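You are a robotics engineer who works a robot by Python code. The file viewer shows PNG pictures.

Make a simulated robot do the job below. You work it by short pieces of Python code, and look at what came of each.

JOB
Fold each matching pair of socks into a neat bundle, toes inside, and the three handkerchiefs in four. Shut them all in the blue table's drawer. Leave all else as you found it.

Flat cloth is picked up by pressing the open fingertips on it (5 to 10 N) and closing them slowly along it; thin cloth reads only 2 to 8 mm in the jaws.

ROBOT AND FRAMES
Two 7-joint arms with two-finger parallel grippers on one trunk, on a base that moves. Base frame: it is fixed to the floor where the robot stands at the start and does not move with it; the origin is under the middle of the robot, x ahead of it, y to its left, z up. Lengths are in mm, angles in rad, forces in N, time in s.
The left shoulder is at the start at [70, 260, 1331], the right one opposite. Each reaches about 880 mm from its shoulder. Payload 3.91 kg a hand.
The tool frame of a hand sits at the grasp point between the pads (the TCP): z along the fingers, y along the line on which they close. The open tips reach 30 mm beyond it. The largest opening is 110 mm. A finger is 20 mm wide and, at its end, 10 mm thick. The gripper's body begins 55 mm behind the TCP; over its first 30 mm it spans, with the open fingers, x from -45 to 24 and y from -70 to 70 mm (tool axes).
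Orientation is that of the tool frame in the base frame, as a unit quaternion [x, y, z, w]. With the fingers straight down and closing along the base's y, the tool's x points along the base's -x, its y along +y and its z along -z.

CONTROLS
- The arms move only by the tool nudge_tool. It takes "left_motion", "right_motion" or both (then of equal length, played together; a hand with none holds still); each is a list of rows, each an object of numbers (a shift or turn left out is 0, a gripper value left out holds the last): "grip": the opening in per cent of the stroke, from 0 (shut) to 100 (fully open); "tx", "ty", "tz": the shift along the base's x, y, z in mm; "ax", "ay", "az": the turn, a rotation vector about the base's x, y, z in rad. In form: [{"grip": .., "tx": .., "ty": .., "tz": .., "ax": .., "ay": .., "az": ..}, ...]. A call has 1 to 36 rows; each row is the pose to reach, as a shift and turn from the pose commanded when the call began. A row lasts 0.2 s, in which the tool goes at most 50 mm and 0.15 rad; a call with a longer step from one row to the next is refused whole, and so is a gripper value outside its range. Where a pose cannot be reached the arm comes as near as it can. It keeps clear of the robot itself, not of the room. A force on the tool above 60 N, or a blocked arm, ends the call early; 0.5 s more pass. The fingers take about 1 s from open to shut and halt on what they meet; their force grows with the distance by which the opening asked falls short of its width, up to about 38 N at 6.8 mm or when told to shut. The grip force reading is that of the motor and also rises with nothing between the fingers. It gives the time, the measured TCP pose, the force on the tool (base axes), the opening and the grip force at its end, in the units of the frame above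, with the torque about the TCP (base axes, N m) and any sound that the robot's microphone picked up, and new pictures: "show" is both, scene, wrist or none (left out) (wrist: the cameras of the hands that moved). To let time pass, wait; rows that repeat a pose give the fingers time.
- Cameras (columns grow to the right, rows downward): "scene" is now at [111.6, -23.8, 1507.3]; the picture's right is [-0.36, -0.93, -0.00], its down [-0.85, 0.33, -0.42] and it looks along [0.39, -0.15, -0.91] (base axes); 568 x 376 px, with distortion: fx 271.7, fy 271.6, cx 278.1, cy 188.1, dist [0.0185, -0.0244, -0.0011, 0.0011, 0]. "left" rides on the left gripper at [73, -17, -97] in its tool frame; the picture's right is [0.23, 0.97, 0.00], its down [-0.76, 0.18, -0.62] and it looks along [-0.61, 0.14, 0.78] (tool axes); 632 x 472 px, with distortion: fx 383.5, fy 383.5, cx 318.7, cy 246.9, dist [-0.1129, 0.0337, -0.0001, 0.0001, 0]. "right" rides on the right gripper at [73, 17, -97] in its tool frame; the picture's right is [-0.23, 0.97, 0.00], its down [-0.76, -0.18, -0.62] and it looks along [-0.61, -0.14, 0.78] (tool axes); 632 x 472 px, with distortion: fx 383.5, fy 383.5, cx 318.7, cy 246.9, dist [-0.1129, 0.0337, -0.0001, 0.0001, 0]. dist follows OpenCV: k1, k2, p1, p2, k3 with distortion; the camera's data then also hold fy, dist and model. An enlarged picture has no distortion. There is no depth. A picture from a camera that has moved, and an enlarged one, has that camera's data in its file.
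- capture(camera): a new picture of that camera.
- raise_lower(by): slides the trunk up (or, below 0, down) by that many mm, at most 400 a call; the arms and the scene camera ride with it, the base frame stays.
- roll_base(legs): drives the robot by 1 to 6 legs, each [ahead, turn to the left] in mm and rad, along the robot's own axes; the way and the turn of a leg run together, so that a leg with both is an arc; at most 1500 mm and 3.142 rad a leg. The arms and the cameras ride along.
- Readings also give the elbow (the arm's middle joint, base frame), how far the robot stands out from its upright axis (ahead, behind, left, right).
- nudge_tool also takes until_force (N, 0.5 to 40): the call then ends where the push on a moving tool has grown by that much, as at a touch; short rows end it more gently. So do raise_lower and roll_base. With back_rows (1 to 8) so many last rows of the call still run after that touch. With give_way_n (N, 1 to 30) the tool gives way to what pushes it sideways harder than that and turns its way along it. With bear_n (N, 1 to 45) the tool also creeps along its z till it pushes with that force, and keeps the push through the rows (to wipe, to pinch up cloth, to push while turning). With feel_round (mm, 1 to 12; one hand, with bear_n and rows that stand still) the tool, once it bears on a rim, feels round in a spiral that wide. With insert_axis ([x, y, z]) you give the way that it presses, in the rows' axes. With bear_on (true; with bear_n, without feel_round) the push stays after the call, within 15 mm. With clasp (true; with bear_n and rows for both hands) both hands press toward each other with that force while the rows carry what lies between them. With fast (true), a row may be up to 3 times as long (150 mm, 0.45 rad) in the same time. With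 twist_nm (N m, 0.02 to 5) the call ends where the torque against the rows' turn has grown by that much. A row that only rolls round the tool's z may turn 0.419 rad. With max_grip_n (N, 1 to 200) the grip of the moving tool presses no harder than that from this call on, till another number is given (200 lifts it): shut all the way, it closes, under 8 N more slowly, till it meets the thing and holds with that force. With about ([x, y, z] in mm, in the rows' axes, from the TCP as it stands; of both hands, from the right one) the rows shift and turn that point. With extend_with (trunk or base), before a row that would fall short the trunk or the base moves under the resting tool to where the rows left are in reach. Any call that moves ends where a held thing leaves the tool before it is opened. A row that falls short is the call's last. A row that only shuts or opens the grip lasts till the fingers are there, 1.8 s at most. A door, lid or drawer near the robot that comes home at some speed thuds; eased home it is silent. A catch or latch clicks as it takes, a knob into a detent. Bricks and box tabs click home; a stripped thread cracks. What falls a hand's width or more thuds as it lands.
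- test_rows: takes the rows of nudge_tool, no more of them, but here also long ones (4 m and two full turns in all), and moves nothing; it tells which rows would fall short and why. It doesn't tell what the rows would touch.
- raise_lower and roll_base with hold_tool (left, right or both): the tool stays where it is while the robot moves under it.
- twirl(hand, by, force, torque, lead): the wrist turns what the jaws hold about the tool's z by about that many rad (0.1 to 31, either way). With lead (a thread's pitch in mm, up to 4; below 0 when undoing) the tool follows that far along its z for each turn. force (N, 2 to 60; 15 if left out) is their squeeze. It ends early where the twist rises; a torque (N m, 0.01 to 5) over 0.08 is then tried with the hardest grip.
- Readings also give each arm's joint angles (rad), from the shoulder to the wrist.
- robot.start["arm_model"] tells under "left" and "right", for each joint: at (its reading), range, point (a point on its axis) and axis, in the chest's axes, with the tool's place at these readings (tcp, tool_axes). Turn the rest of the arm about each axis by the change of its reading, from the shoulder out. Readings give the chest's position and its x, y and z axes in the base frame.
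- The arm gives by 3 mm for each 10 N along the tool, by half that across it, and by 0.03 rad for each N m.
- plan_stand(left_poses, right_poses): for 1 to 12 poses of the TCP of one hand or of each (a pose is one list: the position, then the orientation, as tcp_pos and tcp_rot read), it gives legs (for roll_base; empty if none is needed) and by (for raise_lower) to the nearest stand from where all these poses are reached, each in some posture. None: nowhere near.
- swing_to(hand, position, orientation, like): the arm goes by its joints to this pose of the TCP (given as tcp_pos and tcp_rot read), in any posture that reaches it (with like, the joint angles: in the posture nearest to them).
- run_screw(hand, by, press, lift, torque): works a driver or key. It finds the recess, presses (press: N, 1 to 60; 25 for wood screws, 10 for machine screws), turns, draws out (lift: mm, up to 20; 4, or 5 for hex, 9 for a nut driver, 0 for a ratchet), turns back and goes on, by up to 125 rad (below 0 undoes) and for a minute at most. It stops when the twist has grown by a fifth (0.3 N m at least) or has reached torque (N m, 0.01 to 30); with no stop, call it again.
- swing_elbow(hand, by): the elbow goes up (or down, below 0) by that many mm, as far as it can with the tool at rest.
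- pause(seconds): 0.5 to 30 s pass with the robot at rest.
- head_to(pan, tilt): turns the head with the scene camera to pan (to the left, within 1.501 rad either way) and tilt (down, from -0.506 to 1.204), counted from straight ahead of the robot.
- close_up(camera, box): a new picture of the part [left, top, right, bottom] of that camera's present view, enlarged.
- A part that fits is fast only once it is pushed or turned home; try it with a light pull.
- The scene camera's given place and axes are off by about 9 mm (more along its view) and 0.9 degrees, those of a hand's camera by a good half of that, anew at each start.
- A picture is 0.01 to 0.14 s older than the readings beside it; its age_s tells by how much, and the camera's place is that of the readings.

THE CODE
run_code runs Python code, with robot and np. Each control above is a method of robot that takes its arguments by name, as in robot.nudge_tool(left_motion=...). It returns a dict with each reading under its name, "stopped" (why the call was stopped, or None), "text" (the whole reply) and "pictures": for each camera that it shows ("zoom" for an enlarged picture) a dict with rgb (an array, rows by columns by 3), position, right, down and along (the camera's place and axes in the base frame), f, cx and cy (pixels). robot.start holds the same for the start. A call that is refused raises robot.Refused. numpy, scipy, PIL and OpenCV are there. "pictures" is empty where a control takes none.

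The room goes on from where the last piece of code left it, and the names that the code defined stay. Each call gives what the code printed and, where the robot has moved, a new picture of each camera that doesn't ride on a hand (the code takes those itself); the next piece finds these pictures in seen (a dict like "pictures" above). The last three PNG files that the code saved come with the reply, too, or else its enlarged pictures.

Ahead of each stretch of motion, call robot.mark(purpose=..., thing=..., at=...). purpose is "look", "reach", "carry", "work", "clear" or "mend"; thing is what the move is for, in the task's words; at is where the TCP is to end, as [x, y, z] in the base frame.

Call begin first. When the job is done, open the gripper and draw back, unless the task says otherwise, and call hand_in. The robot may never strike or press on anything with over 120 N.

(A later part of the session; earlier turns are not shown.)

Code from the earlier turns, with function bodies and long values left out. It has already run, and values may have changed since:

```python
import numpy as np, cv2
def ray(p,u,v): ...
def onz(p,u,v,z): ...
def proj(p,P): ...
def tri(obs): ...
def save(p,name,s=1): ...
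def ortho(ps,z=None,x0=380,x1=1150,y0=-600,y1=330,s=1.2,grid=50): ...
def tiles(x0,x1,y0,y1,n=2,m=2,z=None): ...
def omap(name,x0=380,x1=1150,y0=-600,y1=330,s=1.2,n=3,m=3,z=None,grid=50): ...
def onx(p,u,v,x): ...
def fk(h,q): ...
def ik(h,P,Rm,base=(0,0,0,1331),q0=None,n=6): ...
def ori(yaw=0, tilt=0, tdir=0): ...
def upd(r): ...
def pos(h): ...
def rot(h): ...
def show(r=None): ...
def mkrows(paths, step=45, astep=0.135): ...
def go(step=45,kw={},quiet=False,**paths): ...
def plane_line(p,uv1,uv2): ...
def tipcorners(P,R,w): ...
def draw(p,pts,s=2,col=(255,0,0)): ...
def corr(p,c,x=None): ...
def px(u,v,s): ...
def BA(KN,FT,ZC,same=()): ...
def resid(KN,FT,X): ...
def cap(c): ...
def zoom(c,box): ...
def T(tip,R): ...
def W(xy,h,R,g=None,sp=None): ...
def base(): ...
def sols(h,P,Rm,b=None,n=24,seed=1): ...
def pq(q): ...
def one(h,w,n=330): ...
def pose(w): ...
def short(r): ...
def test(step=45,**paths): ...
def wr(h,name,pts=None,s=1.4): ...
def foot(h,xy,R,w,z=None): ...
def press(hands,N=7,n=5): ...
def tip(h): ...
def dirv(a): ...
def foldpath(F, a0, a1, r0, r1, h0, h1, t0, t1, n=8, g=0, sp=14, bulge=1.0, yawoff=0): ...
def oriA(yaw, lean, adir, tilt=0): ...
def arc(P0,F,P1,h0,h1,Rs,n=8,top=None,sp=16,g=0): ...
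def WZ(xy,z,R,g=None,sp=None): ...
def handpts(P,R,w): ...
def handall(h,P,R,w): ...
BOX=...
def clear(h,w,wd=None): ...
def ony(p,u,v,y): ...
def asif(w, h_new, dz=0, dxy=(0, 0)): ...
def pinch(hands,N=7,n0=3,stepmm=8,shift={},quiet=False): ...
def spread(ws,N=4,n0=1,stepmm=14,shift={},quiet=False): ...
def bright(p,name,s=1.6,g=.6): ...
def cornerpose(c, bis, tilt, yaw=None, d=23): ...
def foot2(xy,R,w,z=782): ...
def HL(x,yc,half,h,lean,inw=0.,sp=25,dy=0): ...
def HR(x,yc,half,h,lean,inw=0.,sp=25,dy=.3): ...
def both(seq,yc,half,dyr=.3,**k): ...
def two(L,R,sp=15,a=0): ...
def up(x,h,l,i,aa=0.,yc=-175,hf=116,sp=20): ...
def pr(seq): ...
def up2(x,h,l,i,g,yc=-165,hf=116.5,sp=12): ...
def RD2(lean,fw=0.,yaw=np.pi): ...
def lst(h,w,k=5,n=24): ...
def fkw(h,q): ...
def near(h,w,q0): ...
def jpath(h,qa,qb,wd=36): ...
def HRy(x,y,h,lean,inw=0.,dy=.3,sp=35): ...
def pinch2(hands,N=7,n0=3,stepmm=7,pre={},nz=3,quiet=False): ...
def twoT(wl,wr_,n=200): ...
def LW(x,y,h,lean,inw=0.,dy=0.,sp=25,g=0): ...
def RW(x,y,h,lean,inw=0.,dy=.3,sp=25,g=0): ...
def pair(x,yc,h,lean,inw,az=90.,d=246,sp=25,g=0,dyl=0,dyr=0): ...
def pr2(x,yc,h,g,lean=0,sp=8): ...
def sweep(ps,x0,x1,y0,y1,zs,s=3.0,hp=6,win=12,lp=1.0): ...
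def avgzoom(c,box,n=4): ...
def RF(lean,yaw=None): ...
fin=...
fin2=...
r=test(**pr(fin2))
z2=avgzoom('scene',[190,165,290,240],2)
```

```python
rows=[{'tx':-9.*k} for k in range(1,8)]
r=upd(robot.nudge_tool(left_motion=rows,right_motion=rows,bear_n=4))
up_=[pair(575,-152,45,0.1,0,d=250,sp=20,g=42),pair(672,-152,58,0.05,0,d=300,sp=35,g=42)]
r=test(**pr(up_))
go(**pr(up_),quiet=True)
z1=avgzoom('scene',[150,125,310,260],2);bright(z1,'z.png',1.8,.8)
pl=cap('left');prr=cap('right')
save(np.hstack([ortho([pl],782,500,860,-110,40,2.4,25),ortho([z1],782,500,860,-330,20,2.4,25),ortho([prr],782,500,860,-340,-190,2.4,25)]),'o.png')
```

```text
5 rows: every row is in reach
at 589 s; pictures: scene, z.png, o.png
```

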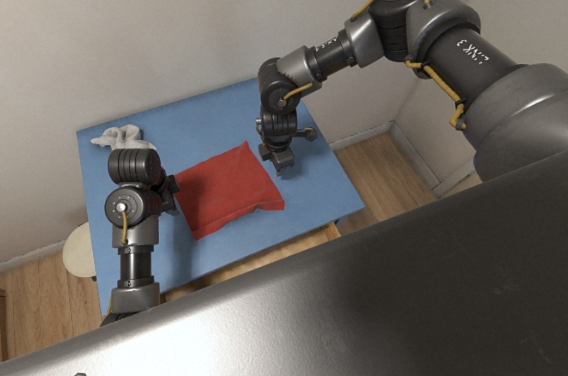

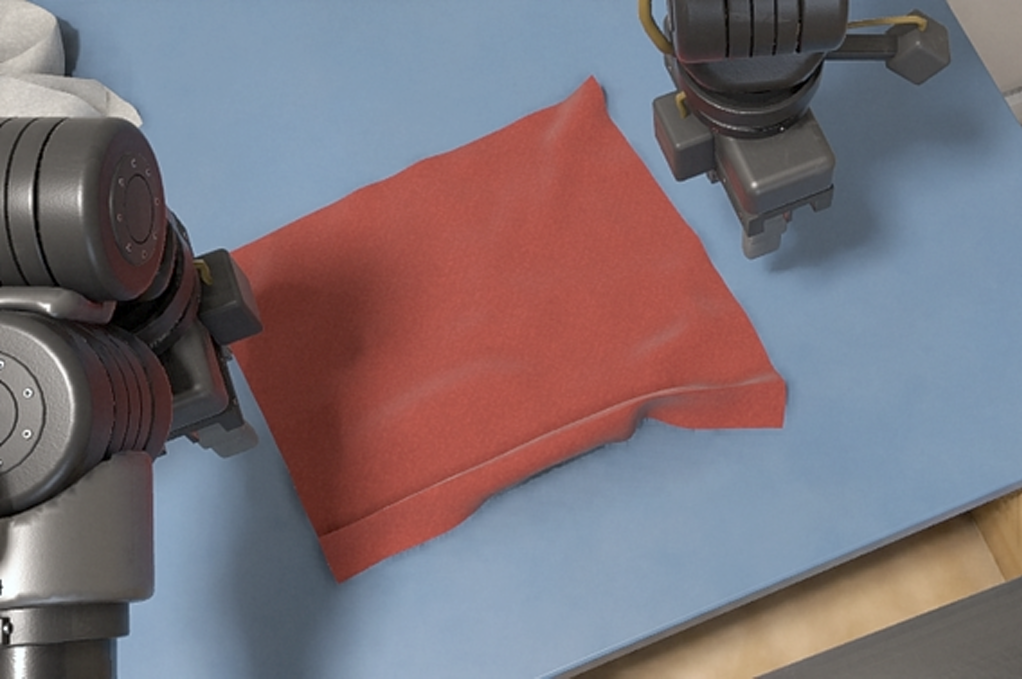

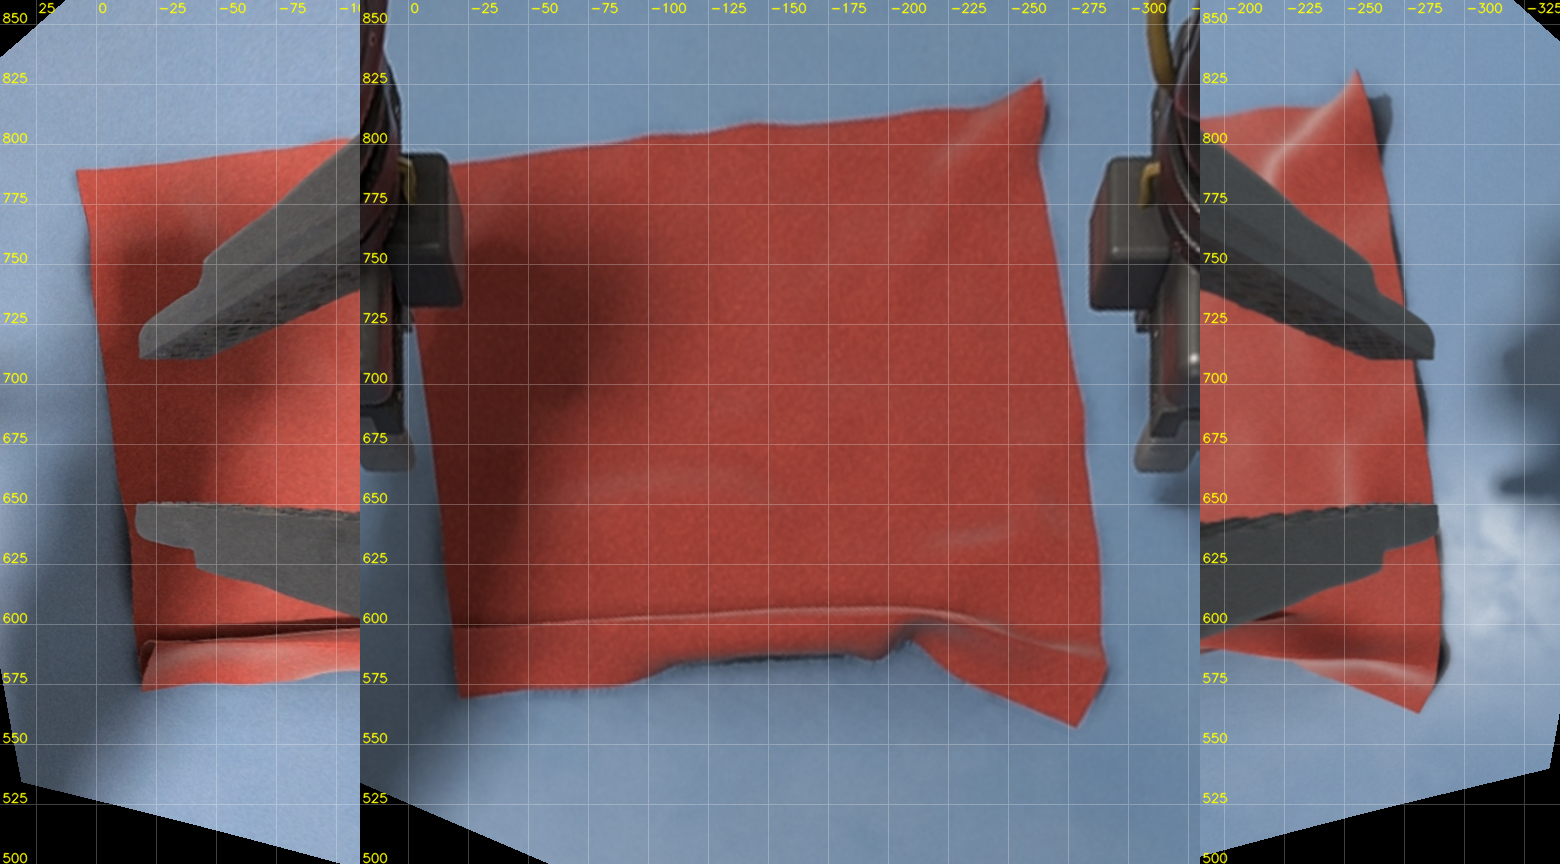

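```python
aL=np.radians(-83);aR=np.radians(97)
gL=np.array([654,-8.6])+dirv(aL)*11;gR=np.array([686.5,-278.])+dirv(aR)*12
RL=ori(aL,0,0);RR=ori(aR,0,0)
Ld=[W(gL,28,RL,37,22),W(gL,9,RL,37,10)];Rd=[W(gR,28,RR,37,22),W(gR,9,RR,37,10)]
r=test(left=Ld,right=Rd)
if 'every row' in r['text']:
    robot.mark(purpose='reach',thing='red handkerchief (ends of the mid-line)',at=[float(a) for a in W(gL,5,RL)[0]])
    go(left=Ld,right=Rd,quiet=True)
    pinch(['left','right'],N=8,n0=3,quiet=True)
    wr('left','l.png');wr('right','r.png');print(np.linalg.norm(tip('left')-tip('right')))
```

```text
5 rows: every row is in reach
left tip [654.69 -19.98 781.2 ] w 2.2
right tip [ 684.28 -265.25  781.5 ] w 2.4
247.04856402531323
at 599 s; pictures: scene, l.png, r.png
```

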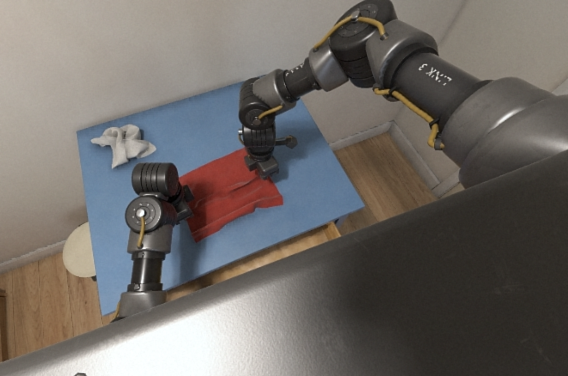

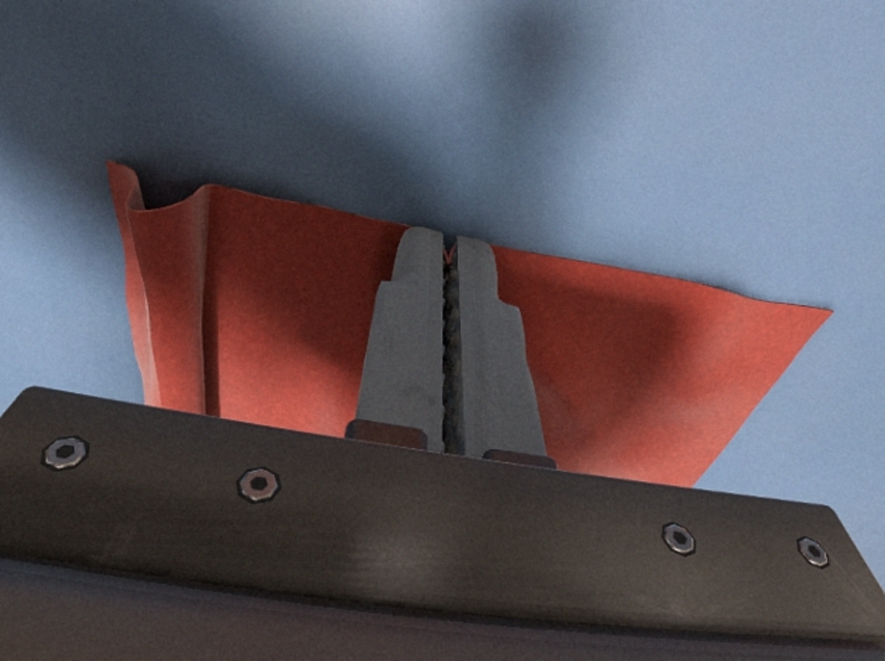

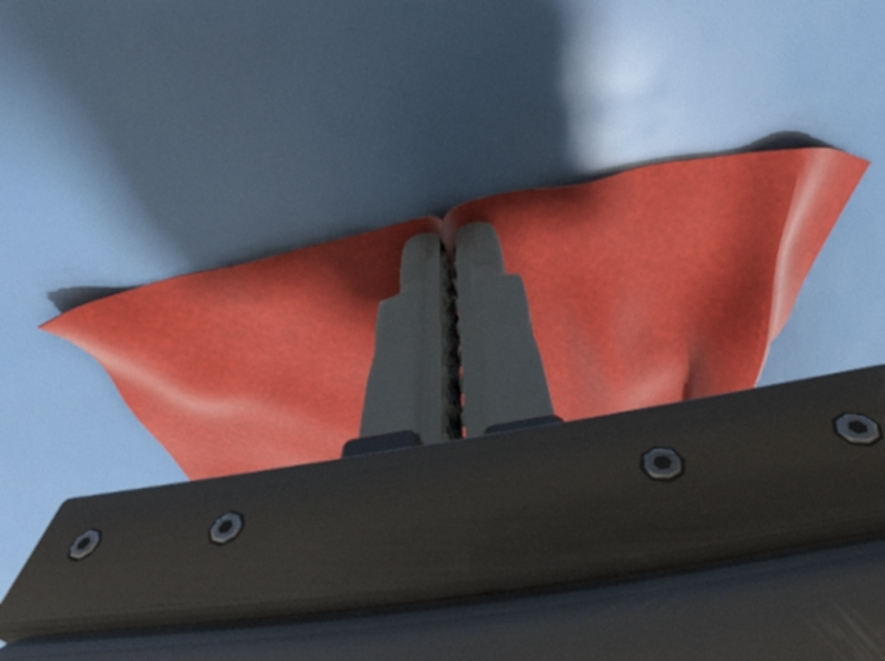

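```python
seq=[pair(675,-144,50,.05,0,96,d=247,sp=15),pair(720,-148,138,.3,.03,90,d=248,sp=22)]
r=test(**pr(seq))
robot.mark(purpose='work',thing='red handkerchief (first fold: lift by the mid-line)',at=[float(a) for a in seq[-1][0][0]])
go(**pr(seq),quiet=True)
z1=avgzoom('scene',[140,115,300,230],2);bright(z1,'z.png',1.8,.7)
pl=wr('left','l.png');prr=wr('right','r.png')
```

```text
9 rows: every row is in reach
at 603 s; pictures: scene, z.png, l.png, r.png
```

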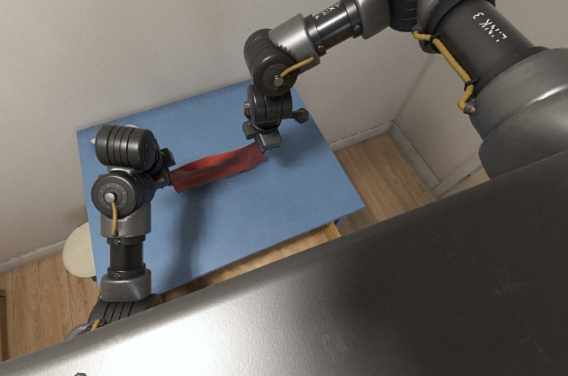

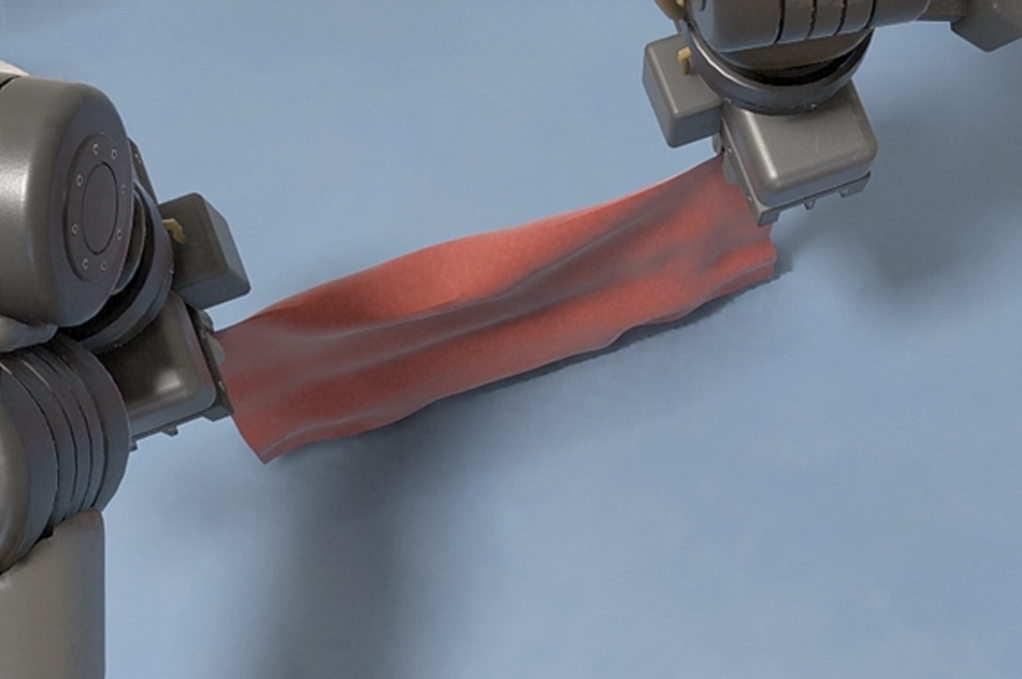

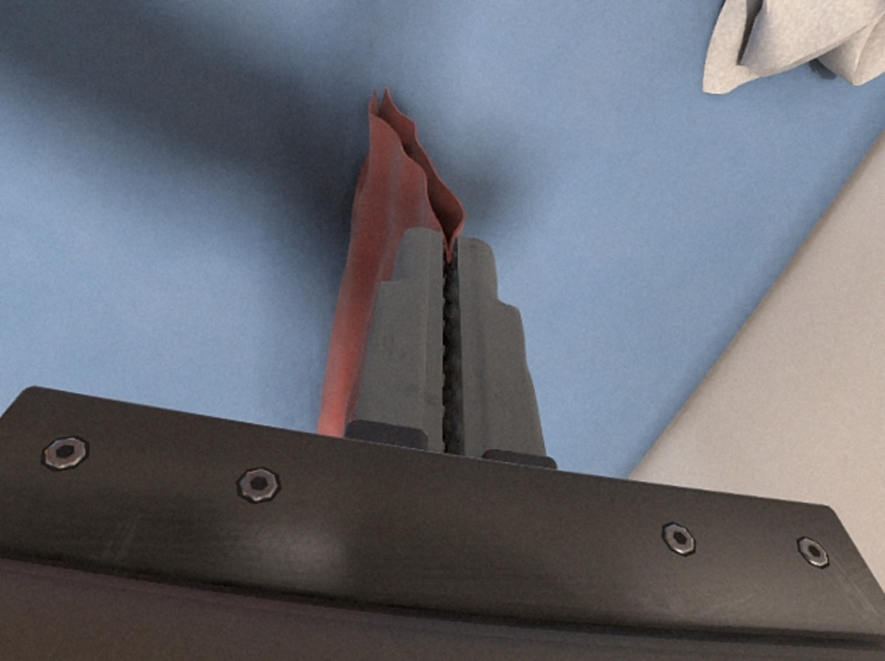

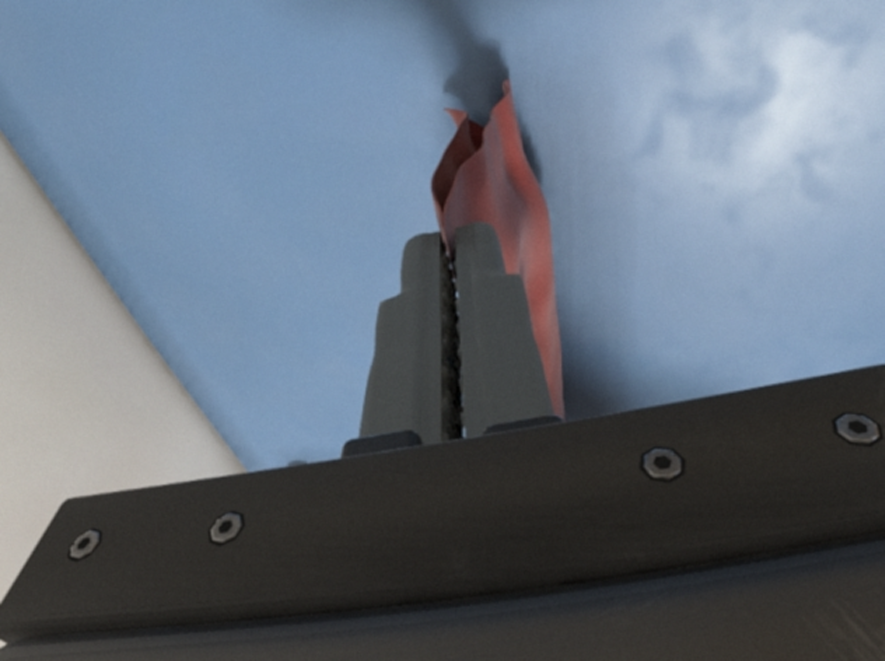

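```python
import inspect
show()
p=cap('scene'); bright(p,'s.png',2,0.8)
```

```text
left [711.8 -22.9 940.8] z [0.3, -0.03, -0.95] y [0.96, 0.0, 0.3] F [-0.7 -0.3  0.2] w 2.2 gf 9.6 q [0.26, -0.03, -0.34, 1.92, -0.11, -1.89, -1.08]
right [ 711.9 -274.   939.7] z [0.3, 0.03, -0.95] y [-0.96, 0.0, -0.3] F [ 0.4 -0.5 -0.1] w 2.4 gf 5.4 q [1.53, 0.29, -2.03, 1.81, -1.04, -0.44, 1.42]
base [202.8, -124.4, -0.052] chest [201.9, -128.2, 1331.2] t 601.6
at 603 s; pictures: s.png
```

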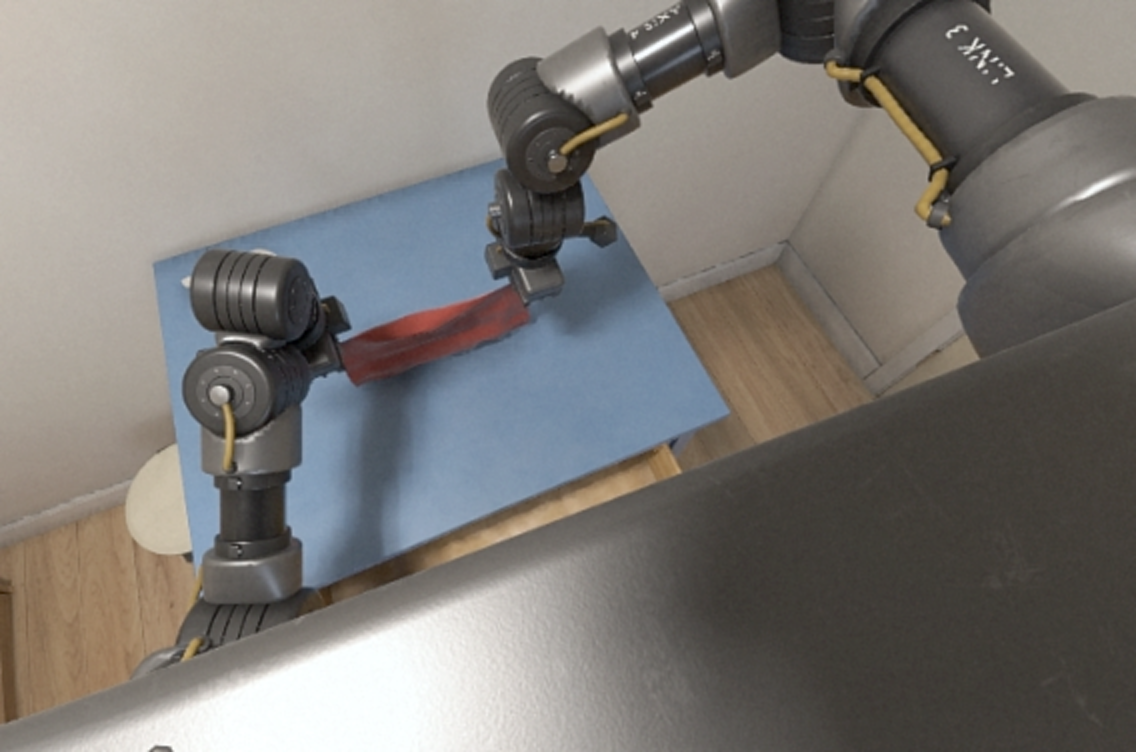

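```python
pl=wr('left','l.png');prr=wr('right','r.png')
seq=[pair(714,-148,118,.3,.03,90,d=248,sp=15),pair(695,-148,98,.33,.03,90,d=248,sp=15),pair(665,-148,70,.38,.03,90,d=248,sp=18),pair(630,-148,36,.42,.03,90,d=248,sp=18),pair(602,-148,12,.45,.03,90,d=248,sp=18)]
r=test(**pr(seq))
```

```text
13 rows: every row is in reach
at 603 s; pictures: scene, l.png, r.png
```

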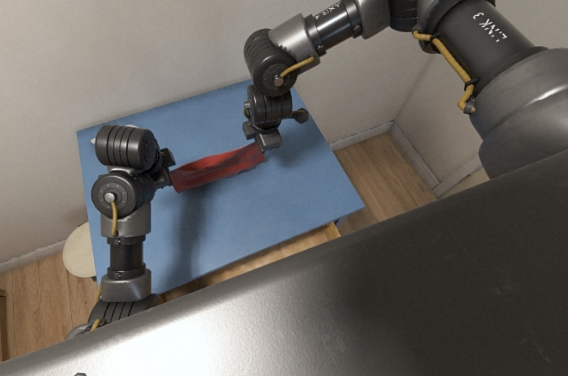

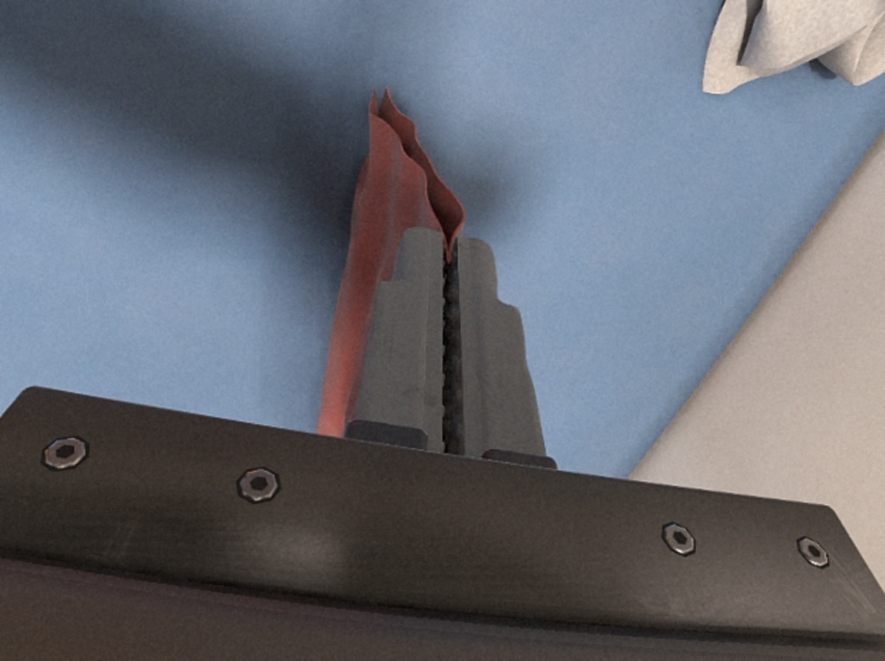

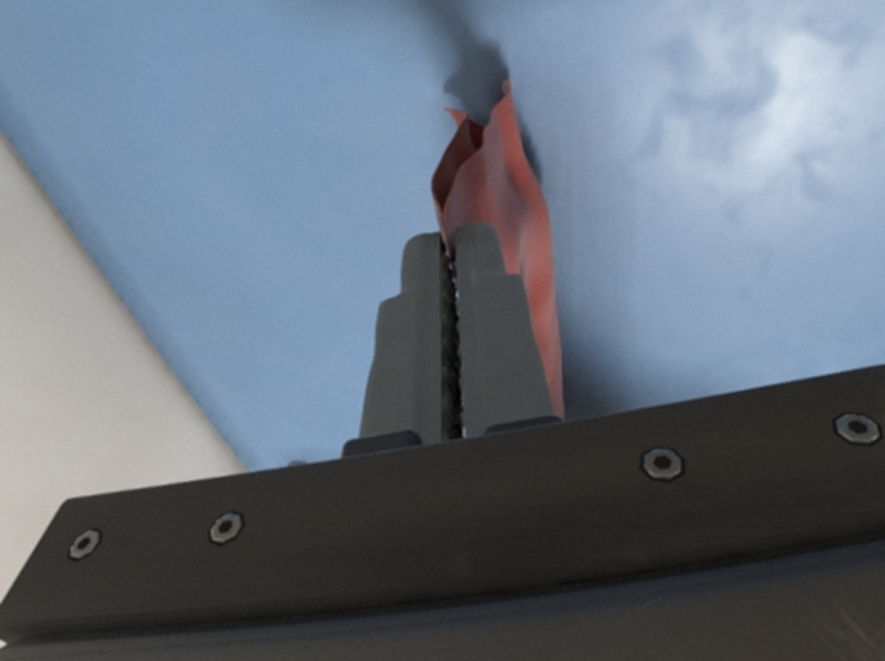

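```python
robot.mark(purpose='work',thing='red handkerchief (first fold)',at=[600,-148,800])
seq=[pair(716,-148,124,.3,.03,90,d=248,sp=15),pair(700,-148,111,.32,.03,90,d=248,sp=12),pair(672,-148,88,.36,.03,90,d=248,sp=13)]
r=go(**pr(seq))
pl=wr('left','l.png');prr=wr('right','r.png')
p=cap('scene'); z=zoom('scene',[150,110,330,230]); bright(z,'s.png',1.3,0.8)
```

```text
left [660.7 -22.8 892.7] z [0.35, -0.03, -0.94] y [0.94, 0.0, 0.35] F [-0.3 -0.4  0.4] w 2.2 gf 8.8 q [0.11, 0.09, -0.46, 1.99, -0.13, -1.72, -0.92]
right [ 660.3 -272.8  893.8] z [0.35, 0.03, -0.94] y [-0.94, 0.0, -0.35] F [ 0.7 -0.7  0. ] w 2.4 gf 5.6 q [1.42, 0.28, -2.1, 1.92, -1.02, -0.68, 1.52]
base [202.8, -124.4, -0.052] chest [201.2, -127.8, 1331.1] t 604.3
at 605 s; pictures: scene, l.png, r.png, s.png
```

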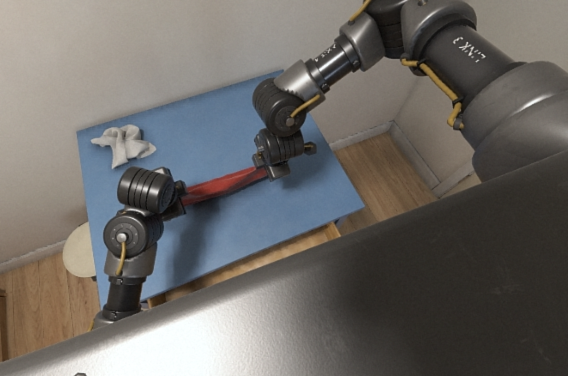

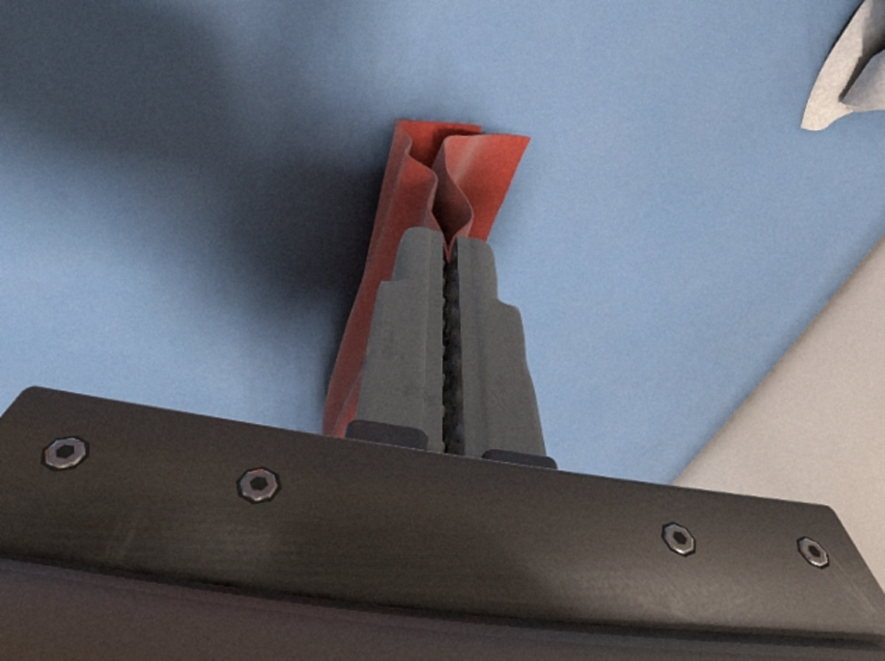

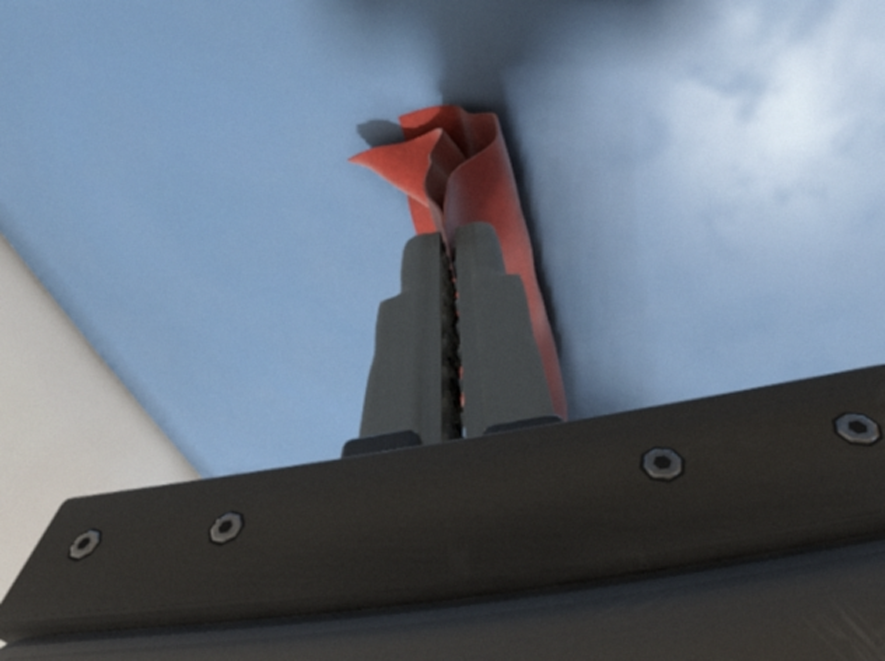

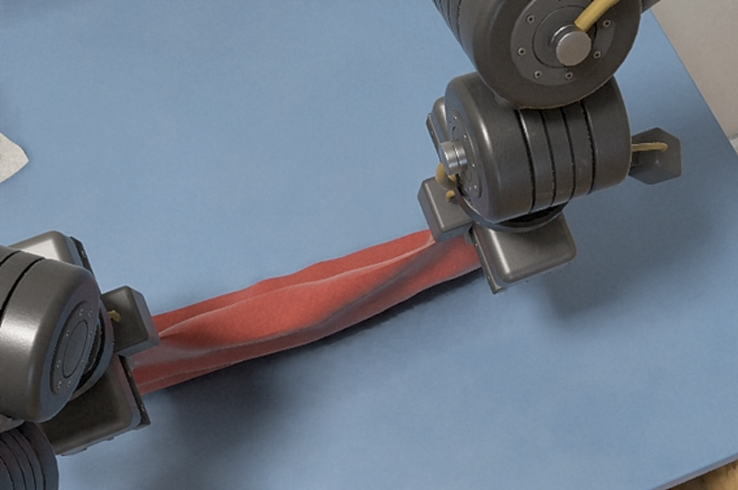

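```python
seq=[pair(640,-148,60,.42,.03,90,d=248,sp=15),pair(606,-148,30,.5,.03,90,d=248,sp=15),pair(580,-148,13,.55,.03,90,d=248,sp=13)]
r=test(**pr(seq))
if 'every row' in r['text']:
    r=go(**pr(seq))
    pl=wr('left','l.png');prr=wr('right','r.png')
    p=cap('scene'); z=zoom('scene',[150,130,330,250]); bright(z,'s.png',1.3,0.8)
```

```text
10 rows: every row is in reach
left [564.8 -23.9 815.4] z [0.53, -0.03, -0.85] y [0.85, -0.0, 0.53] F [-0.4 -0.5  0.5] w 2.2 gf 9.4 q [0.67, 0.52, -1.78, 2.01, -0.06, -1.48, 0.28]
right [ 565.1 -272.8  815.2] z [0.52, 0.03, -0.85] y [-0.85, -0.0, -0.52] F [ 0.8 -0.7  0.2] w 2.4 gf 5.5 q [1.1, 0.23, -2.19, 1.97, -1.08, -1.24, 1.67]
base [202.8, -124.4, -0.052] chest [201.9, -127.8, 1331.4] t 607.2
at 607 s; pictures: scene, l.png, r.png, s.png
```

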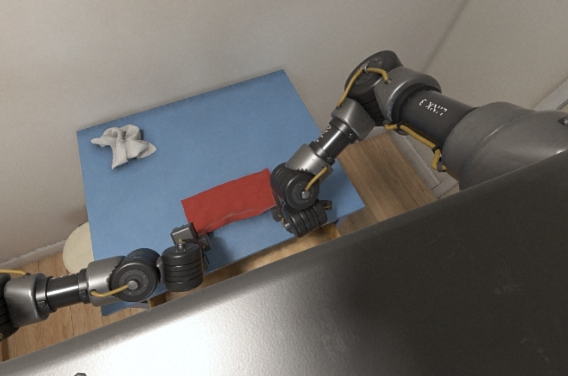

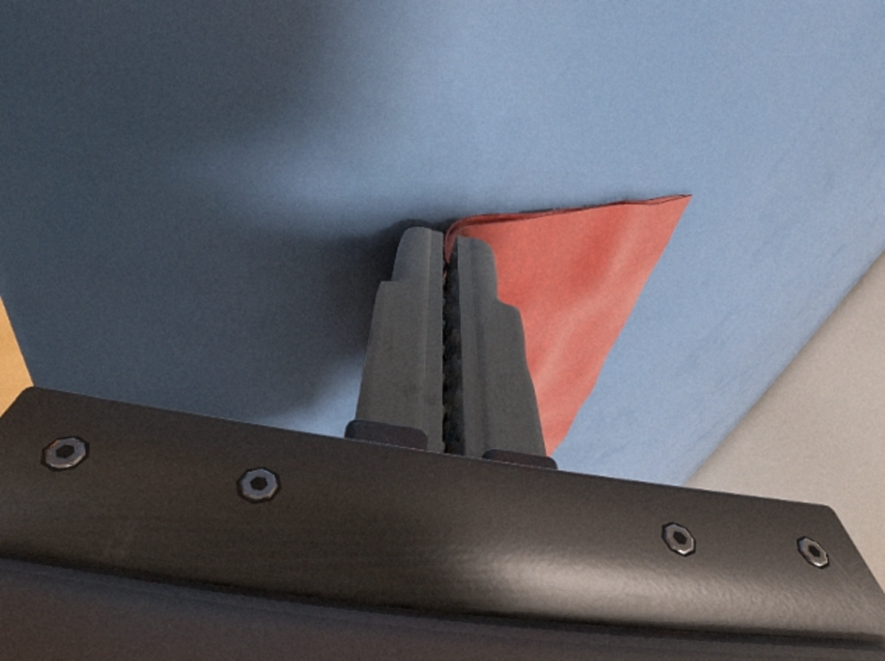

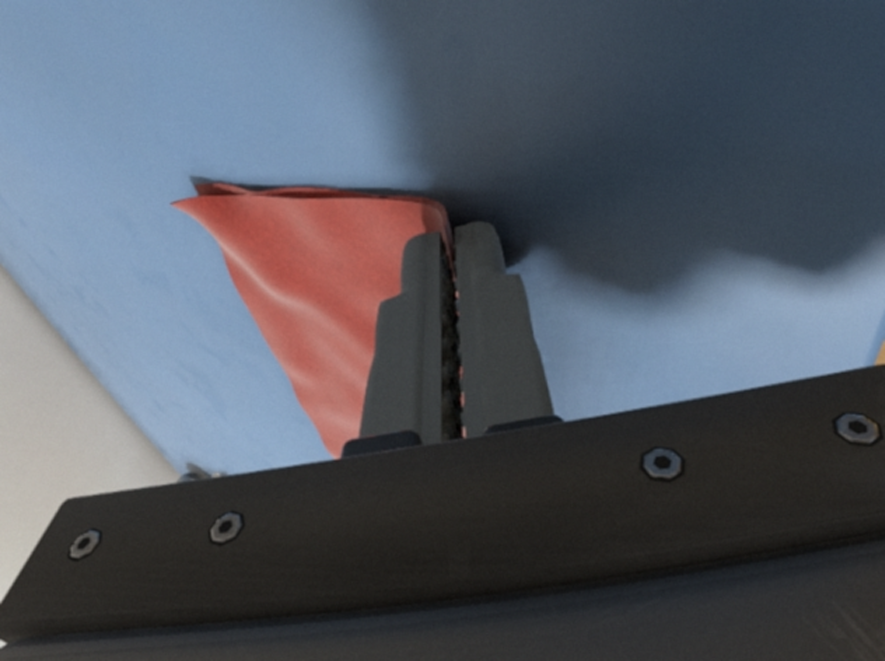

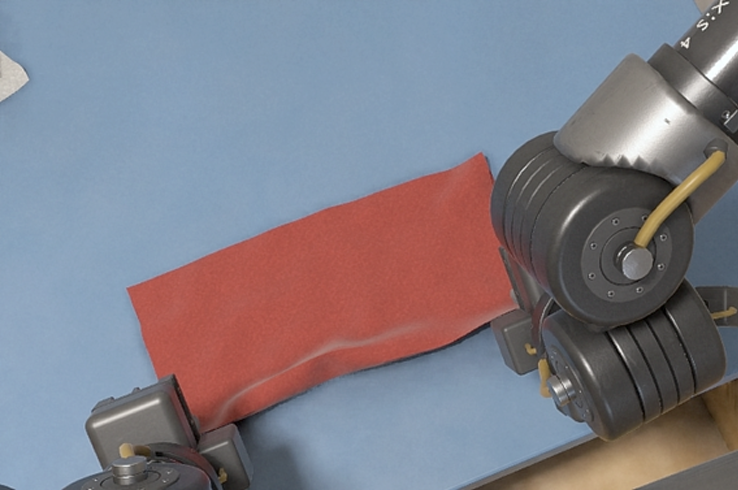

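```python
seq=[pair(576,-148,15,.52,.03,90,d=248,sp=15,g=9),pair(568,-148,16,.48,.03,90,d=248,sp=10,g=17),pair(545,-148,15,.36,.03,90,d=248,sp=10,g=20),pair(540,-148,60,.36,.03,90,d=248,sp=25,g=24)]
r=test(**pr(seq))
if 'every row' in r['text']:
    robot.mark(purpose='clear',thing='red handkerchief',at=[540,-148,860])
    r=go(**pr(seq))
    pl=wr('left','l.png');prr=wr('right','r.png')
    p=cap('scene'); z=zoom('scene',[150,130,330,250]); bright(z,'s.png',1.3,0.8)
```

```text
6 rows: every row is in reach
left [528.5 -21.8 865.5] z [0.35, -0.03, -0.94] y [0.94, -0.0, 0.35] F [-0.6 -0.6  0.3] w 22.4 gf 0.0 q [0.07, 0.43, -0.98, 2.22, -0.04, -1.7, -0.45]
right [ 529.1 -272.8  865.5] z [0.36, 0.03, -0.93] y [-0.93, -0.0, -0.36] F [ 0.6 -0.5 -0.1] w 25.0 gf 0.0 q [1.25, 0.12, -2.21, 2.19, -1.38, -0.98, 2.13]
base [202.8, -124.4, -0.052] chest [201.2, -127.4, 1329.6] t 609.4
at 609 s; pictures: scene, l.png, r.png, s.png
```

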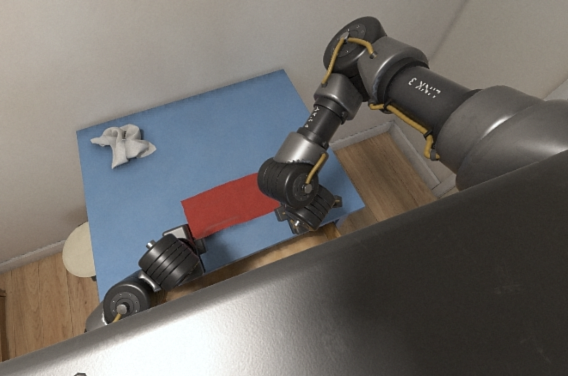

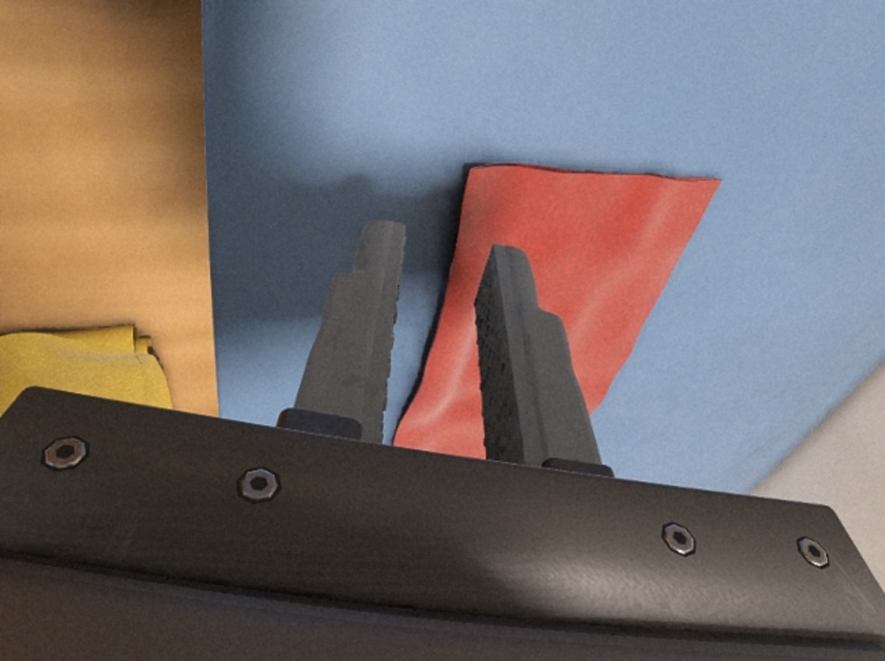

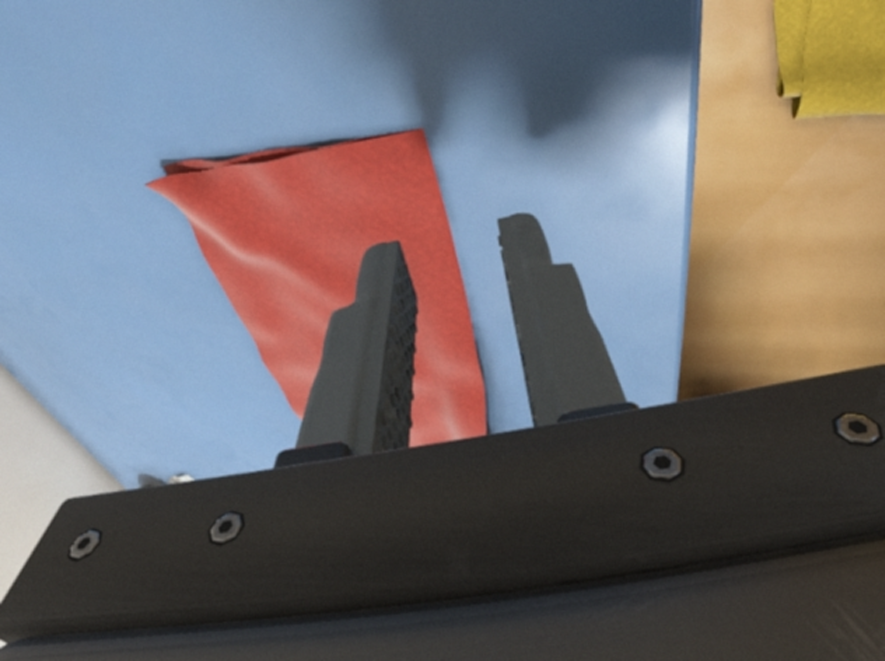

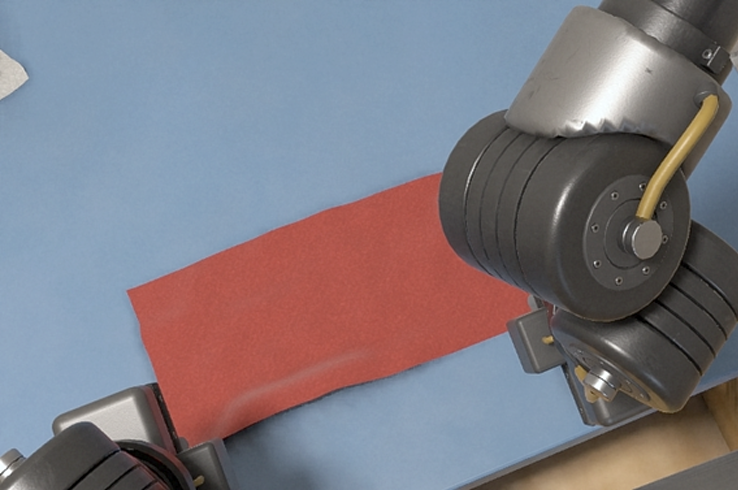

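```python
for nm,pp,uv in [('L near',pl,(468,167)),('L far',pl,(720,180)),('R near',prr,(424,129)),('R far low',prr,(166,163)),('R far top',prr,(146,184))]:
    print(nm,onz(pp,*px(*uv,1.4),784).round(1))
save(ortho([z],784,520,760,-330,30,2.5,25),'o.png')
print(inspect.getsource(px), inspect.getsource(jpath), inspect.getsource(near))
print(BOX)
```

```text
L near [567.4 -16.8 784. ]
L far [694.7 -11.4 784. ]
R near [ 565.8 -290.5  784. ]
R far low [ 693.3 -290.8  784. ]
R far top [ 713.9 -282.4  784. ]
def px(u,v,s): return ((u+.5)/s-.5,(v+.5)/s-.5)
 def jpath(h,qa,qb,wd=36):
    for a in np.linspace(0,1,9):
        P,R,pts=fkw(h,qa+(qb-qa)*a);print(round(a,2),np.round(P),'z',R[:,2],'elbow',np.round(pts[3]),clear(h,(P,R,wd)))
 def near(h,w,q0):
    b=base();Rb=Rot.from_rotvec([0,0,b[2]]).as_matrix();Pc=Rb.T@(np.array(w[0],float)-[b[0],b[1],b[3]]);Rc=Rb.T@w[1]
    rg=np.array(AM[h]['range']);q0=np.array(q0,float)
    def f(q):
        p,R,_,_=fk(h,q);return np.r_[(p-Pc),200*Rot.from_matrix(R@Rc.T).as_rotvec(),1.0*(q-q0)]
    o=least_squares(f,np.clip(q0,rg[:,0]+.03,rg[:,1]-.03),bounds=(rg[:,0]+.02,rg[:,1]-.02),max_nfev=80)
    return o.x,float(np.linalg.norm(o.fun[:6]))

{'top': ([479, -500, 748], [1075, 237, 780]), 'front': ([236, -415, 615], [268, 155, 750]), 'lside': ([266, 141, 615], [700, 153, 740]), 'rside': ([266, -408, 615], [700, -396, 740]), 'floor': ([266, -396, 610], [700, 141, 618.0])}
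at 609 s; pictures: o.png
```

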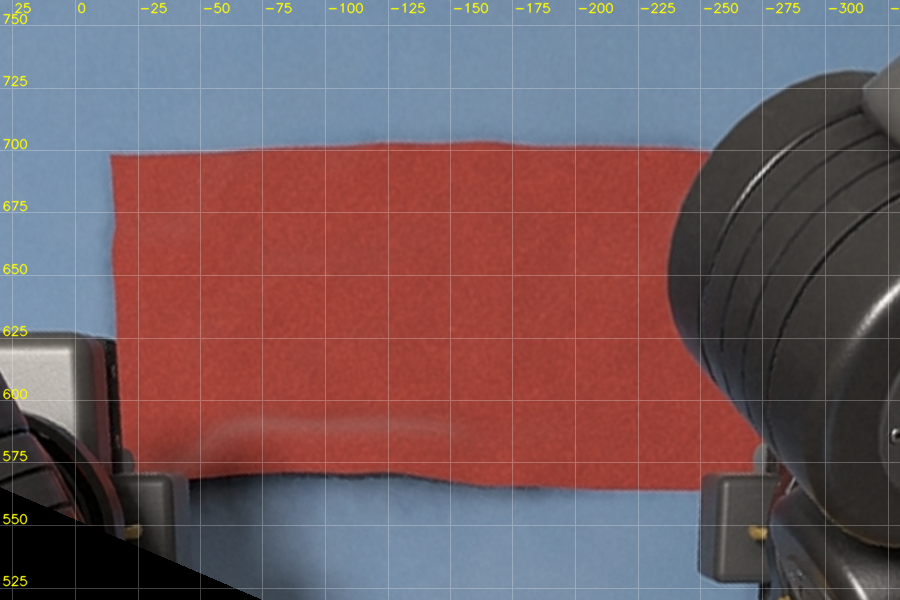

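```python
zw=avgzoom('scene',[80,112,170,176],4)
bright(zw,'w.png',1.5,1.1)
save(ortho([zw],790,850,1080,-20,240,3.2,25),'o.png')
```

```text
at 609 s; pictures: w.png, o.png
```

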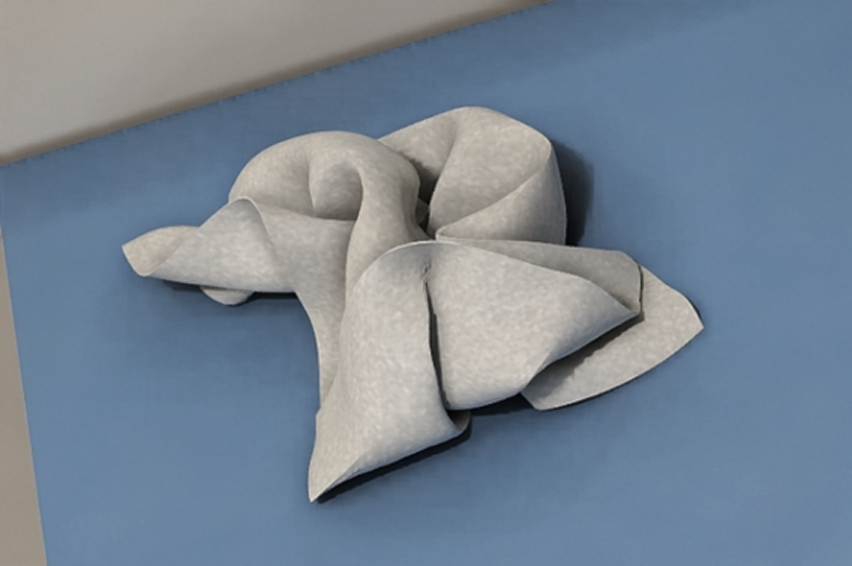

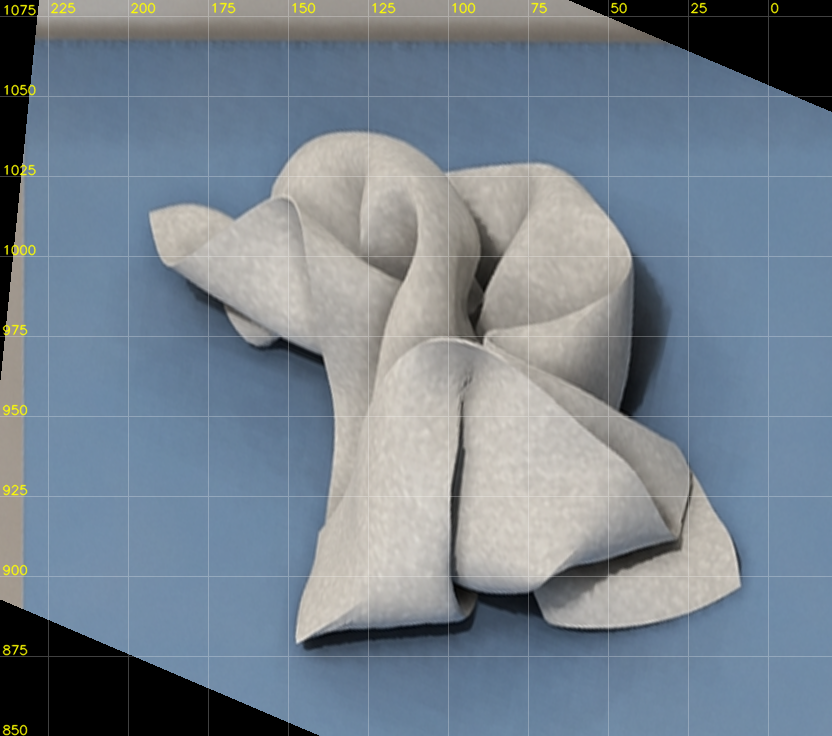

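```python
Lp=[W([620,15],85,oriA(-1.4,.4,0,0),28),W([715,50],100,ori(-1.1,.45,-.3),30),W([790,80],110,ori(-.6,.5,-.3),32)]
Rp=[W([570,-255],75,oriA(np.pi/2+.5,.2,0,0),40),W([615,-195],62,oriA(np.pi/2+1.1,.06,0,0),60),W([634,-152],28,RD2(0),70)]
r=test(left=Lp,right=Rp)
if 'every row' in r['text']:
    robot.mark(purpose='reach',thing='red handkerchief (middle, for the second fold)',at=[634,-152,810])
    r=go(left=Lp,right=Rp)
    pl=wr('left','l.png');prr=wr('right','r.png')
```

```text
13 rows: every row is in reach
left [776.9  83.5 913.1] z [0.46, -0.15, -0.88] y [0.53, 0.84, 0.14] F [-1.2 -0.5  0.5] w 31.5 gf 0.1 q [0.26, -0.14, 0.05, 1.8, 0.48, -1.57, -1.08]
right [ 634.4 -152.1  834.1] z [0.0, 0.0, -1.0] y [-0.0, -1.0, -0.0] F [ 0.8 -0.2  0. ] w 70.0 gf 0.1 q [1.36, -0.1, -2.17, 1.44, -0.97, -0.15, -0.05]
base [202.8, -124.4, -0.052] chest [201.8, -127.9, 1330.9] t 612.4
at 612 s; pictures: scene, l.png, r.png
```

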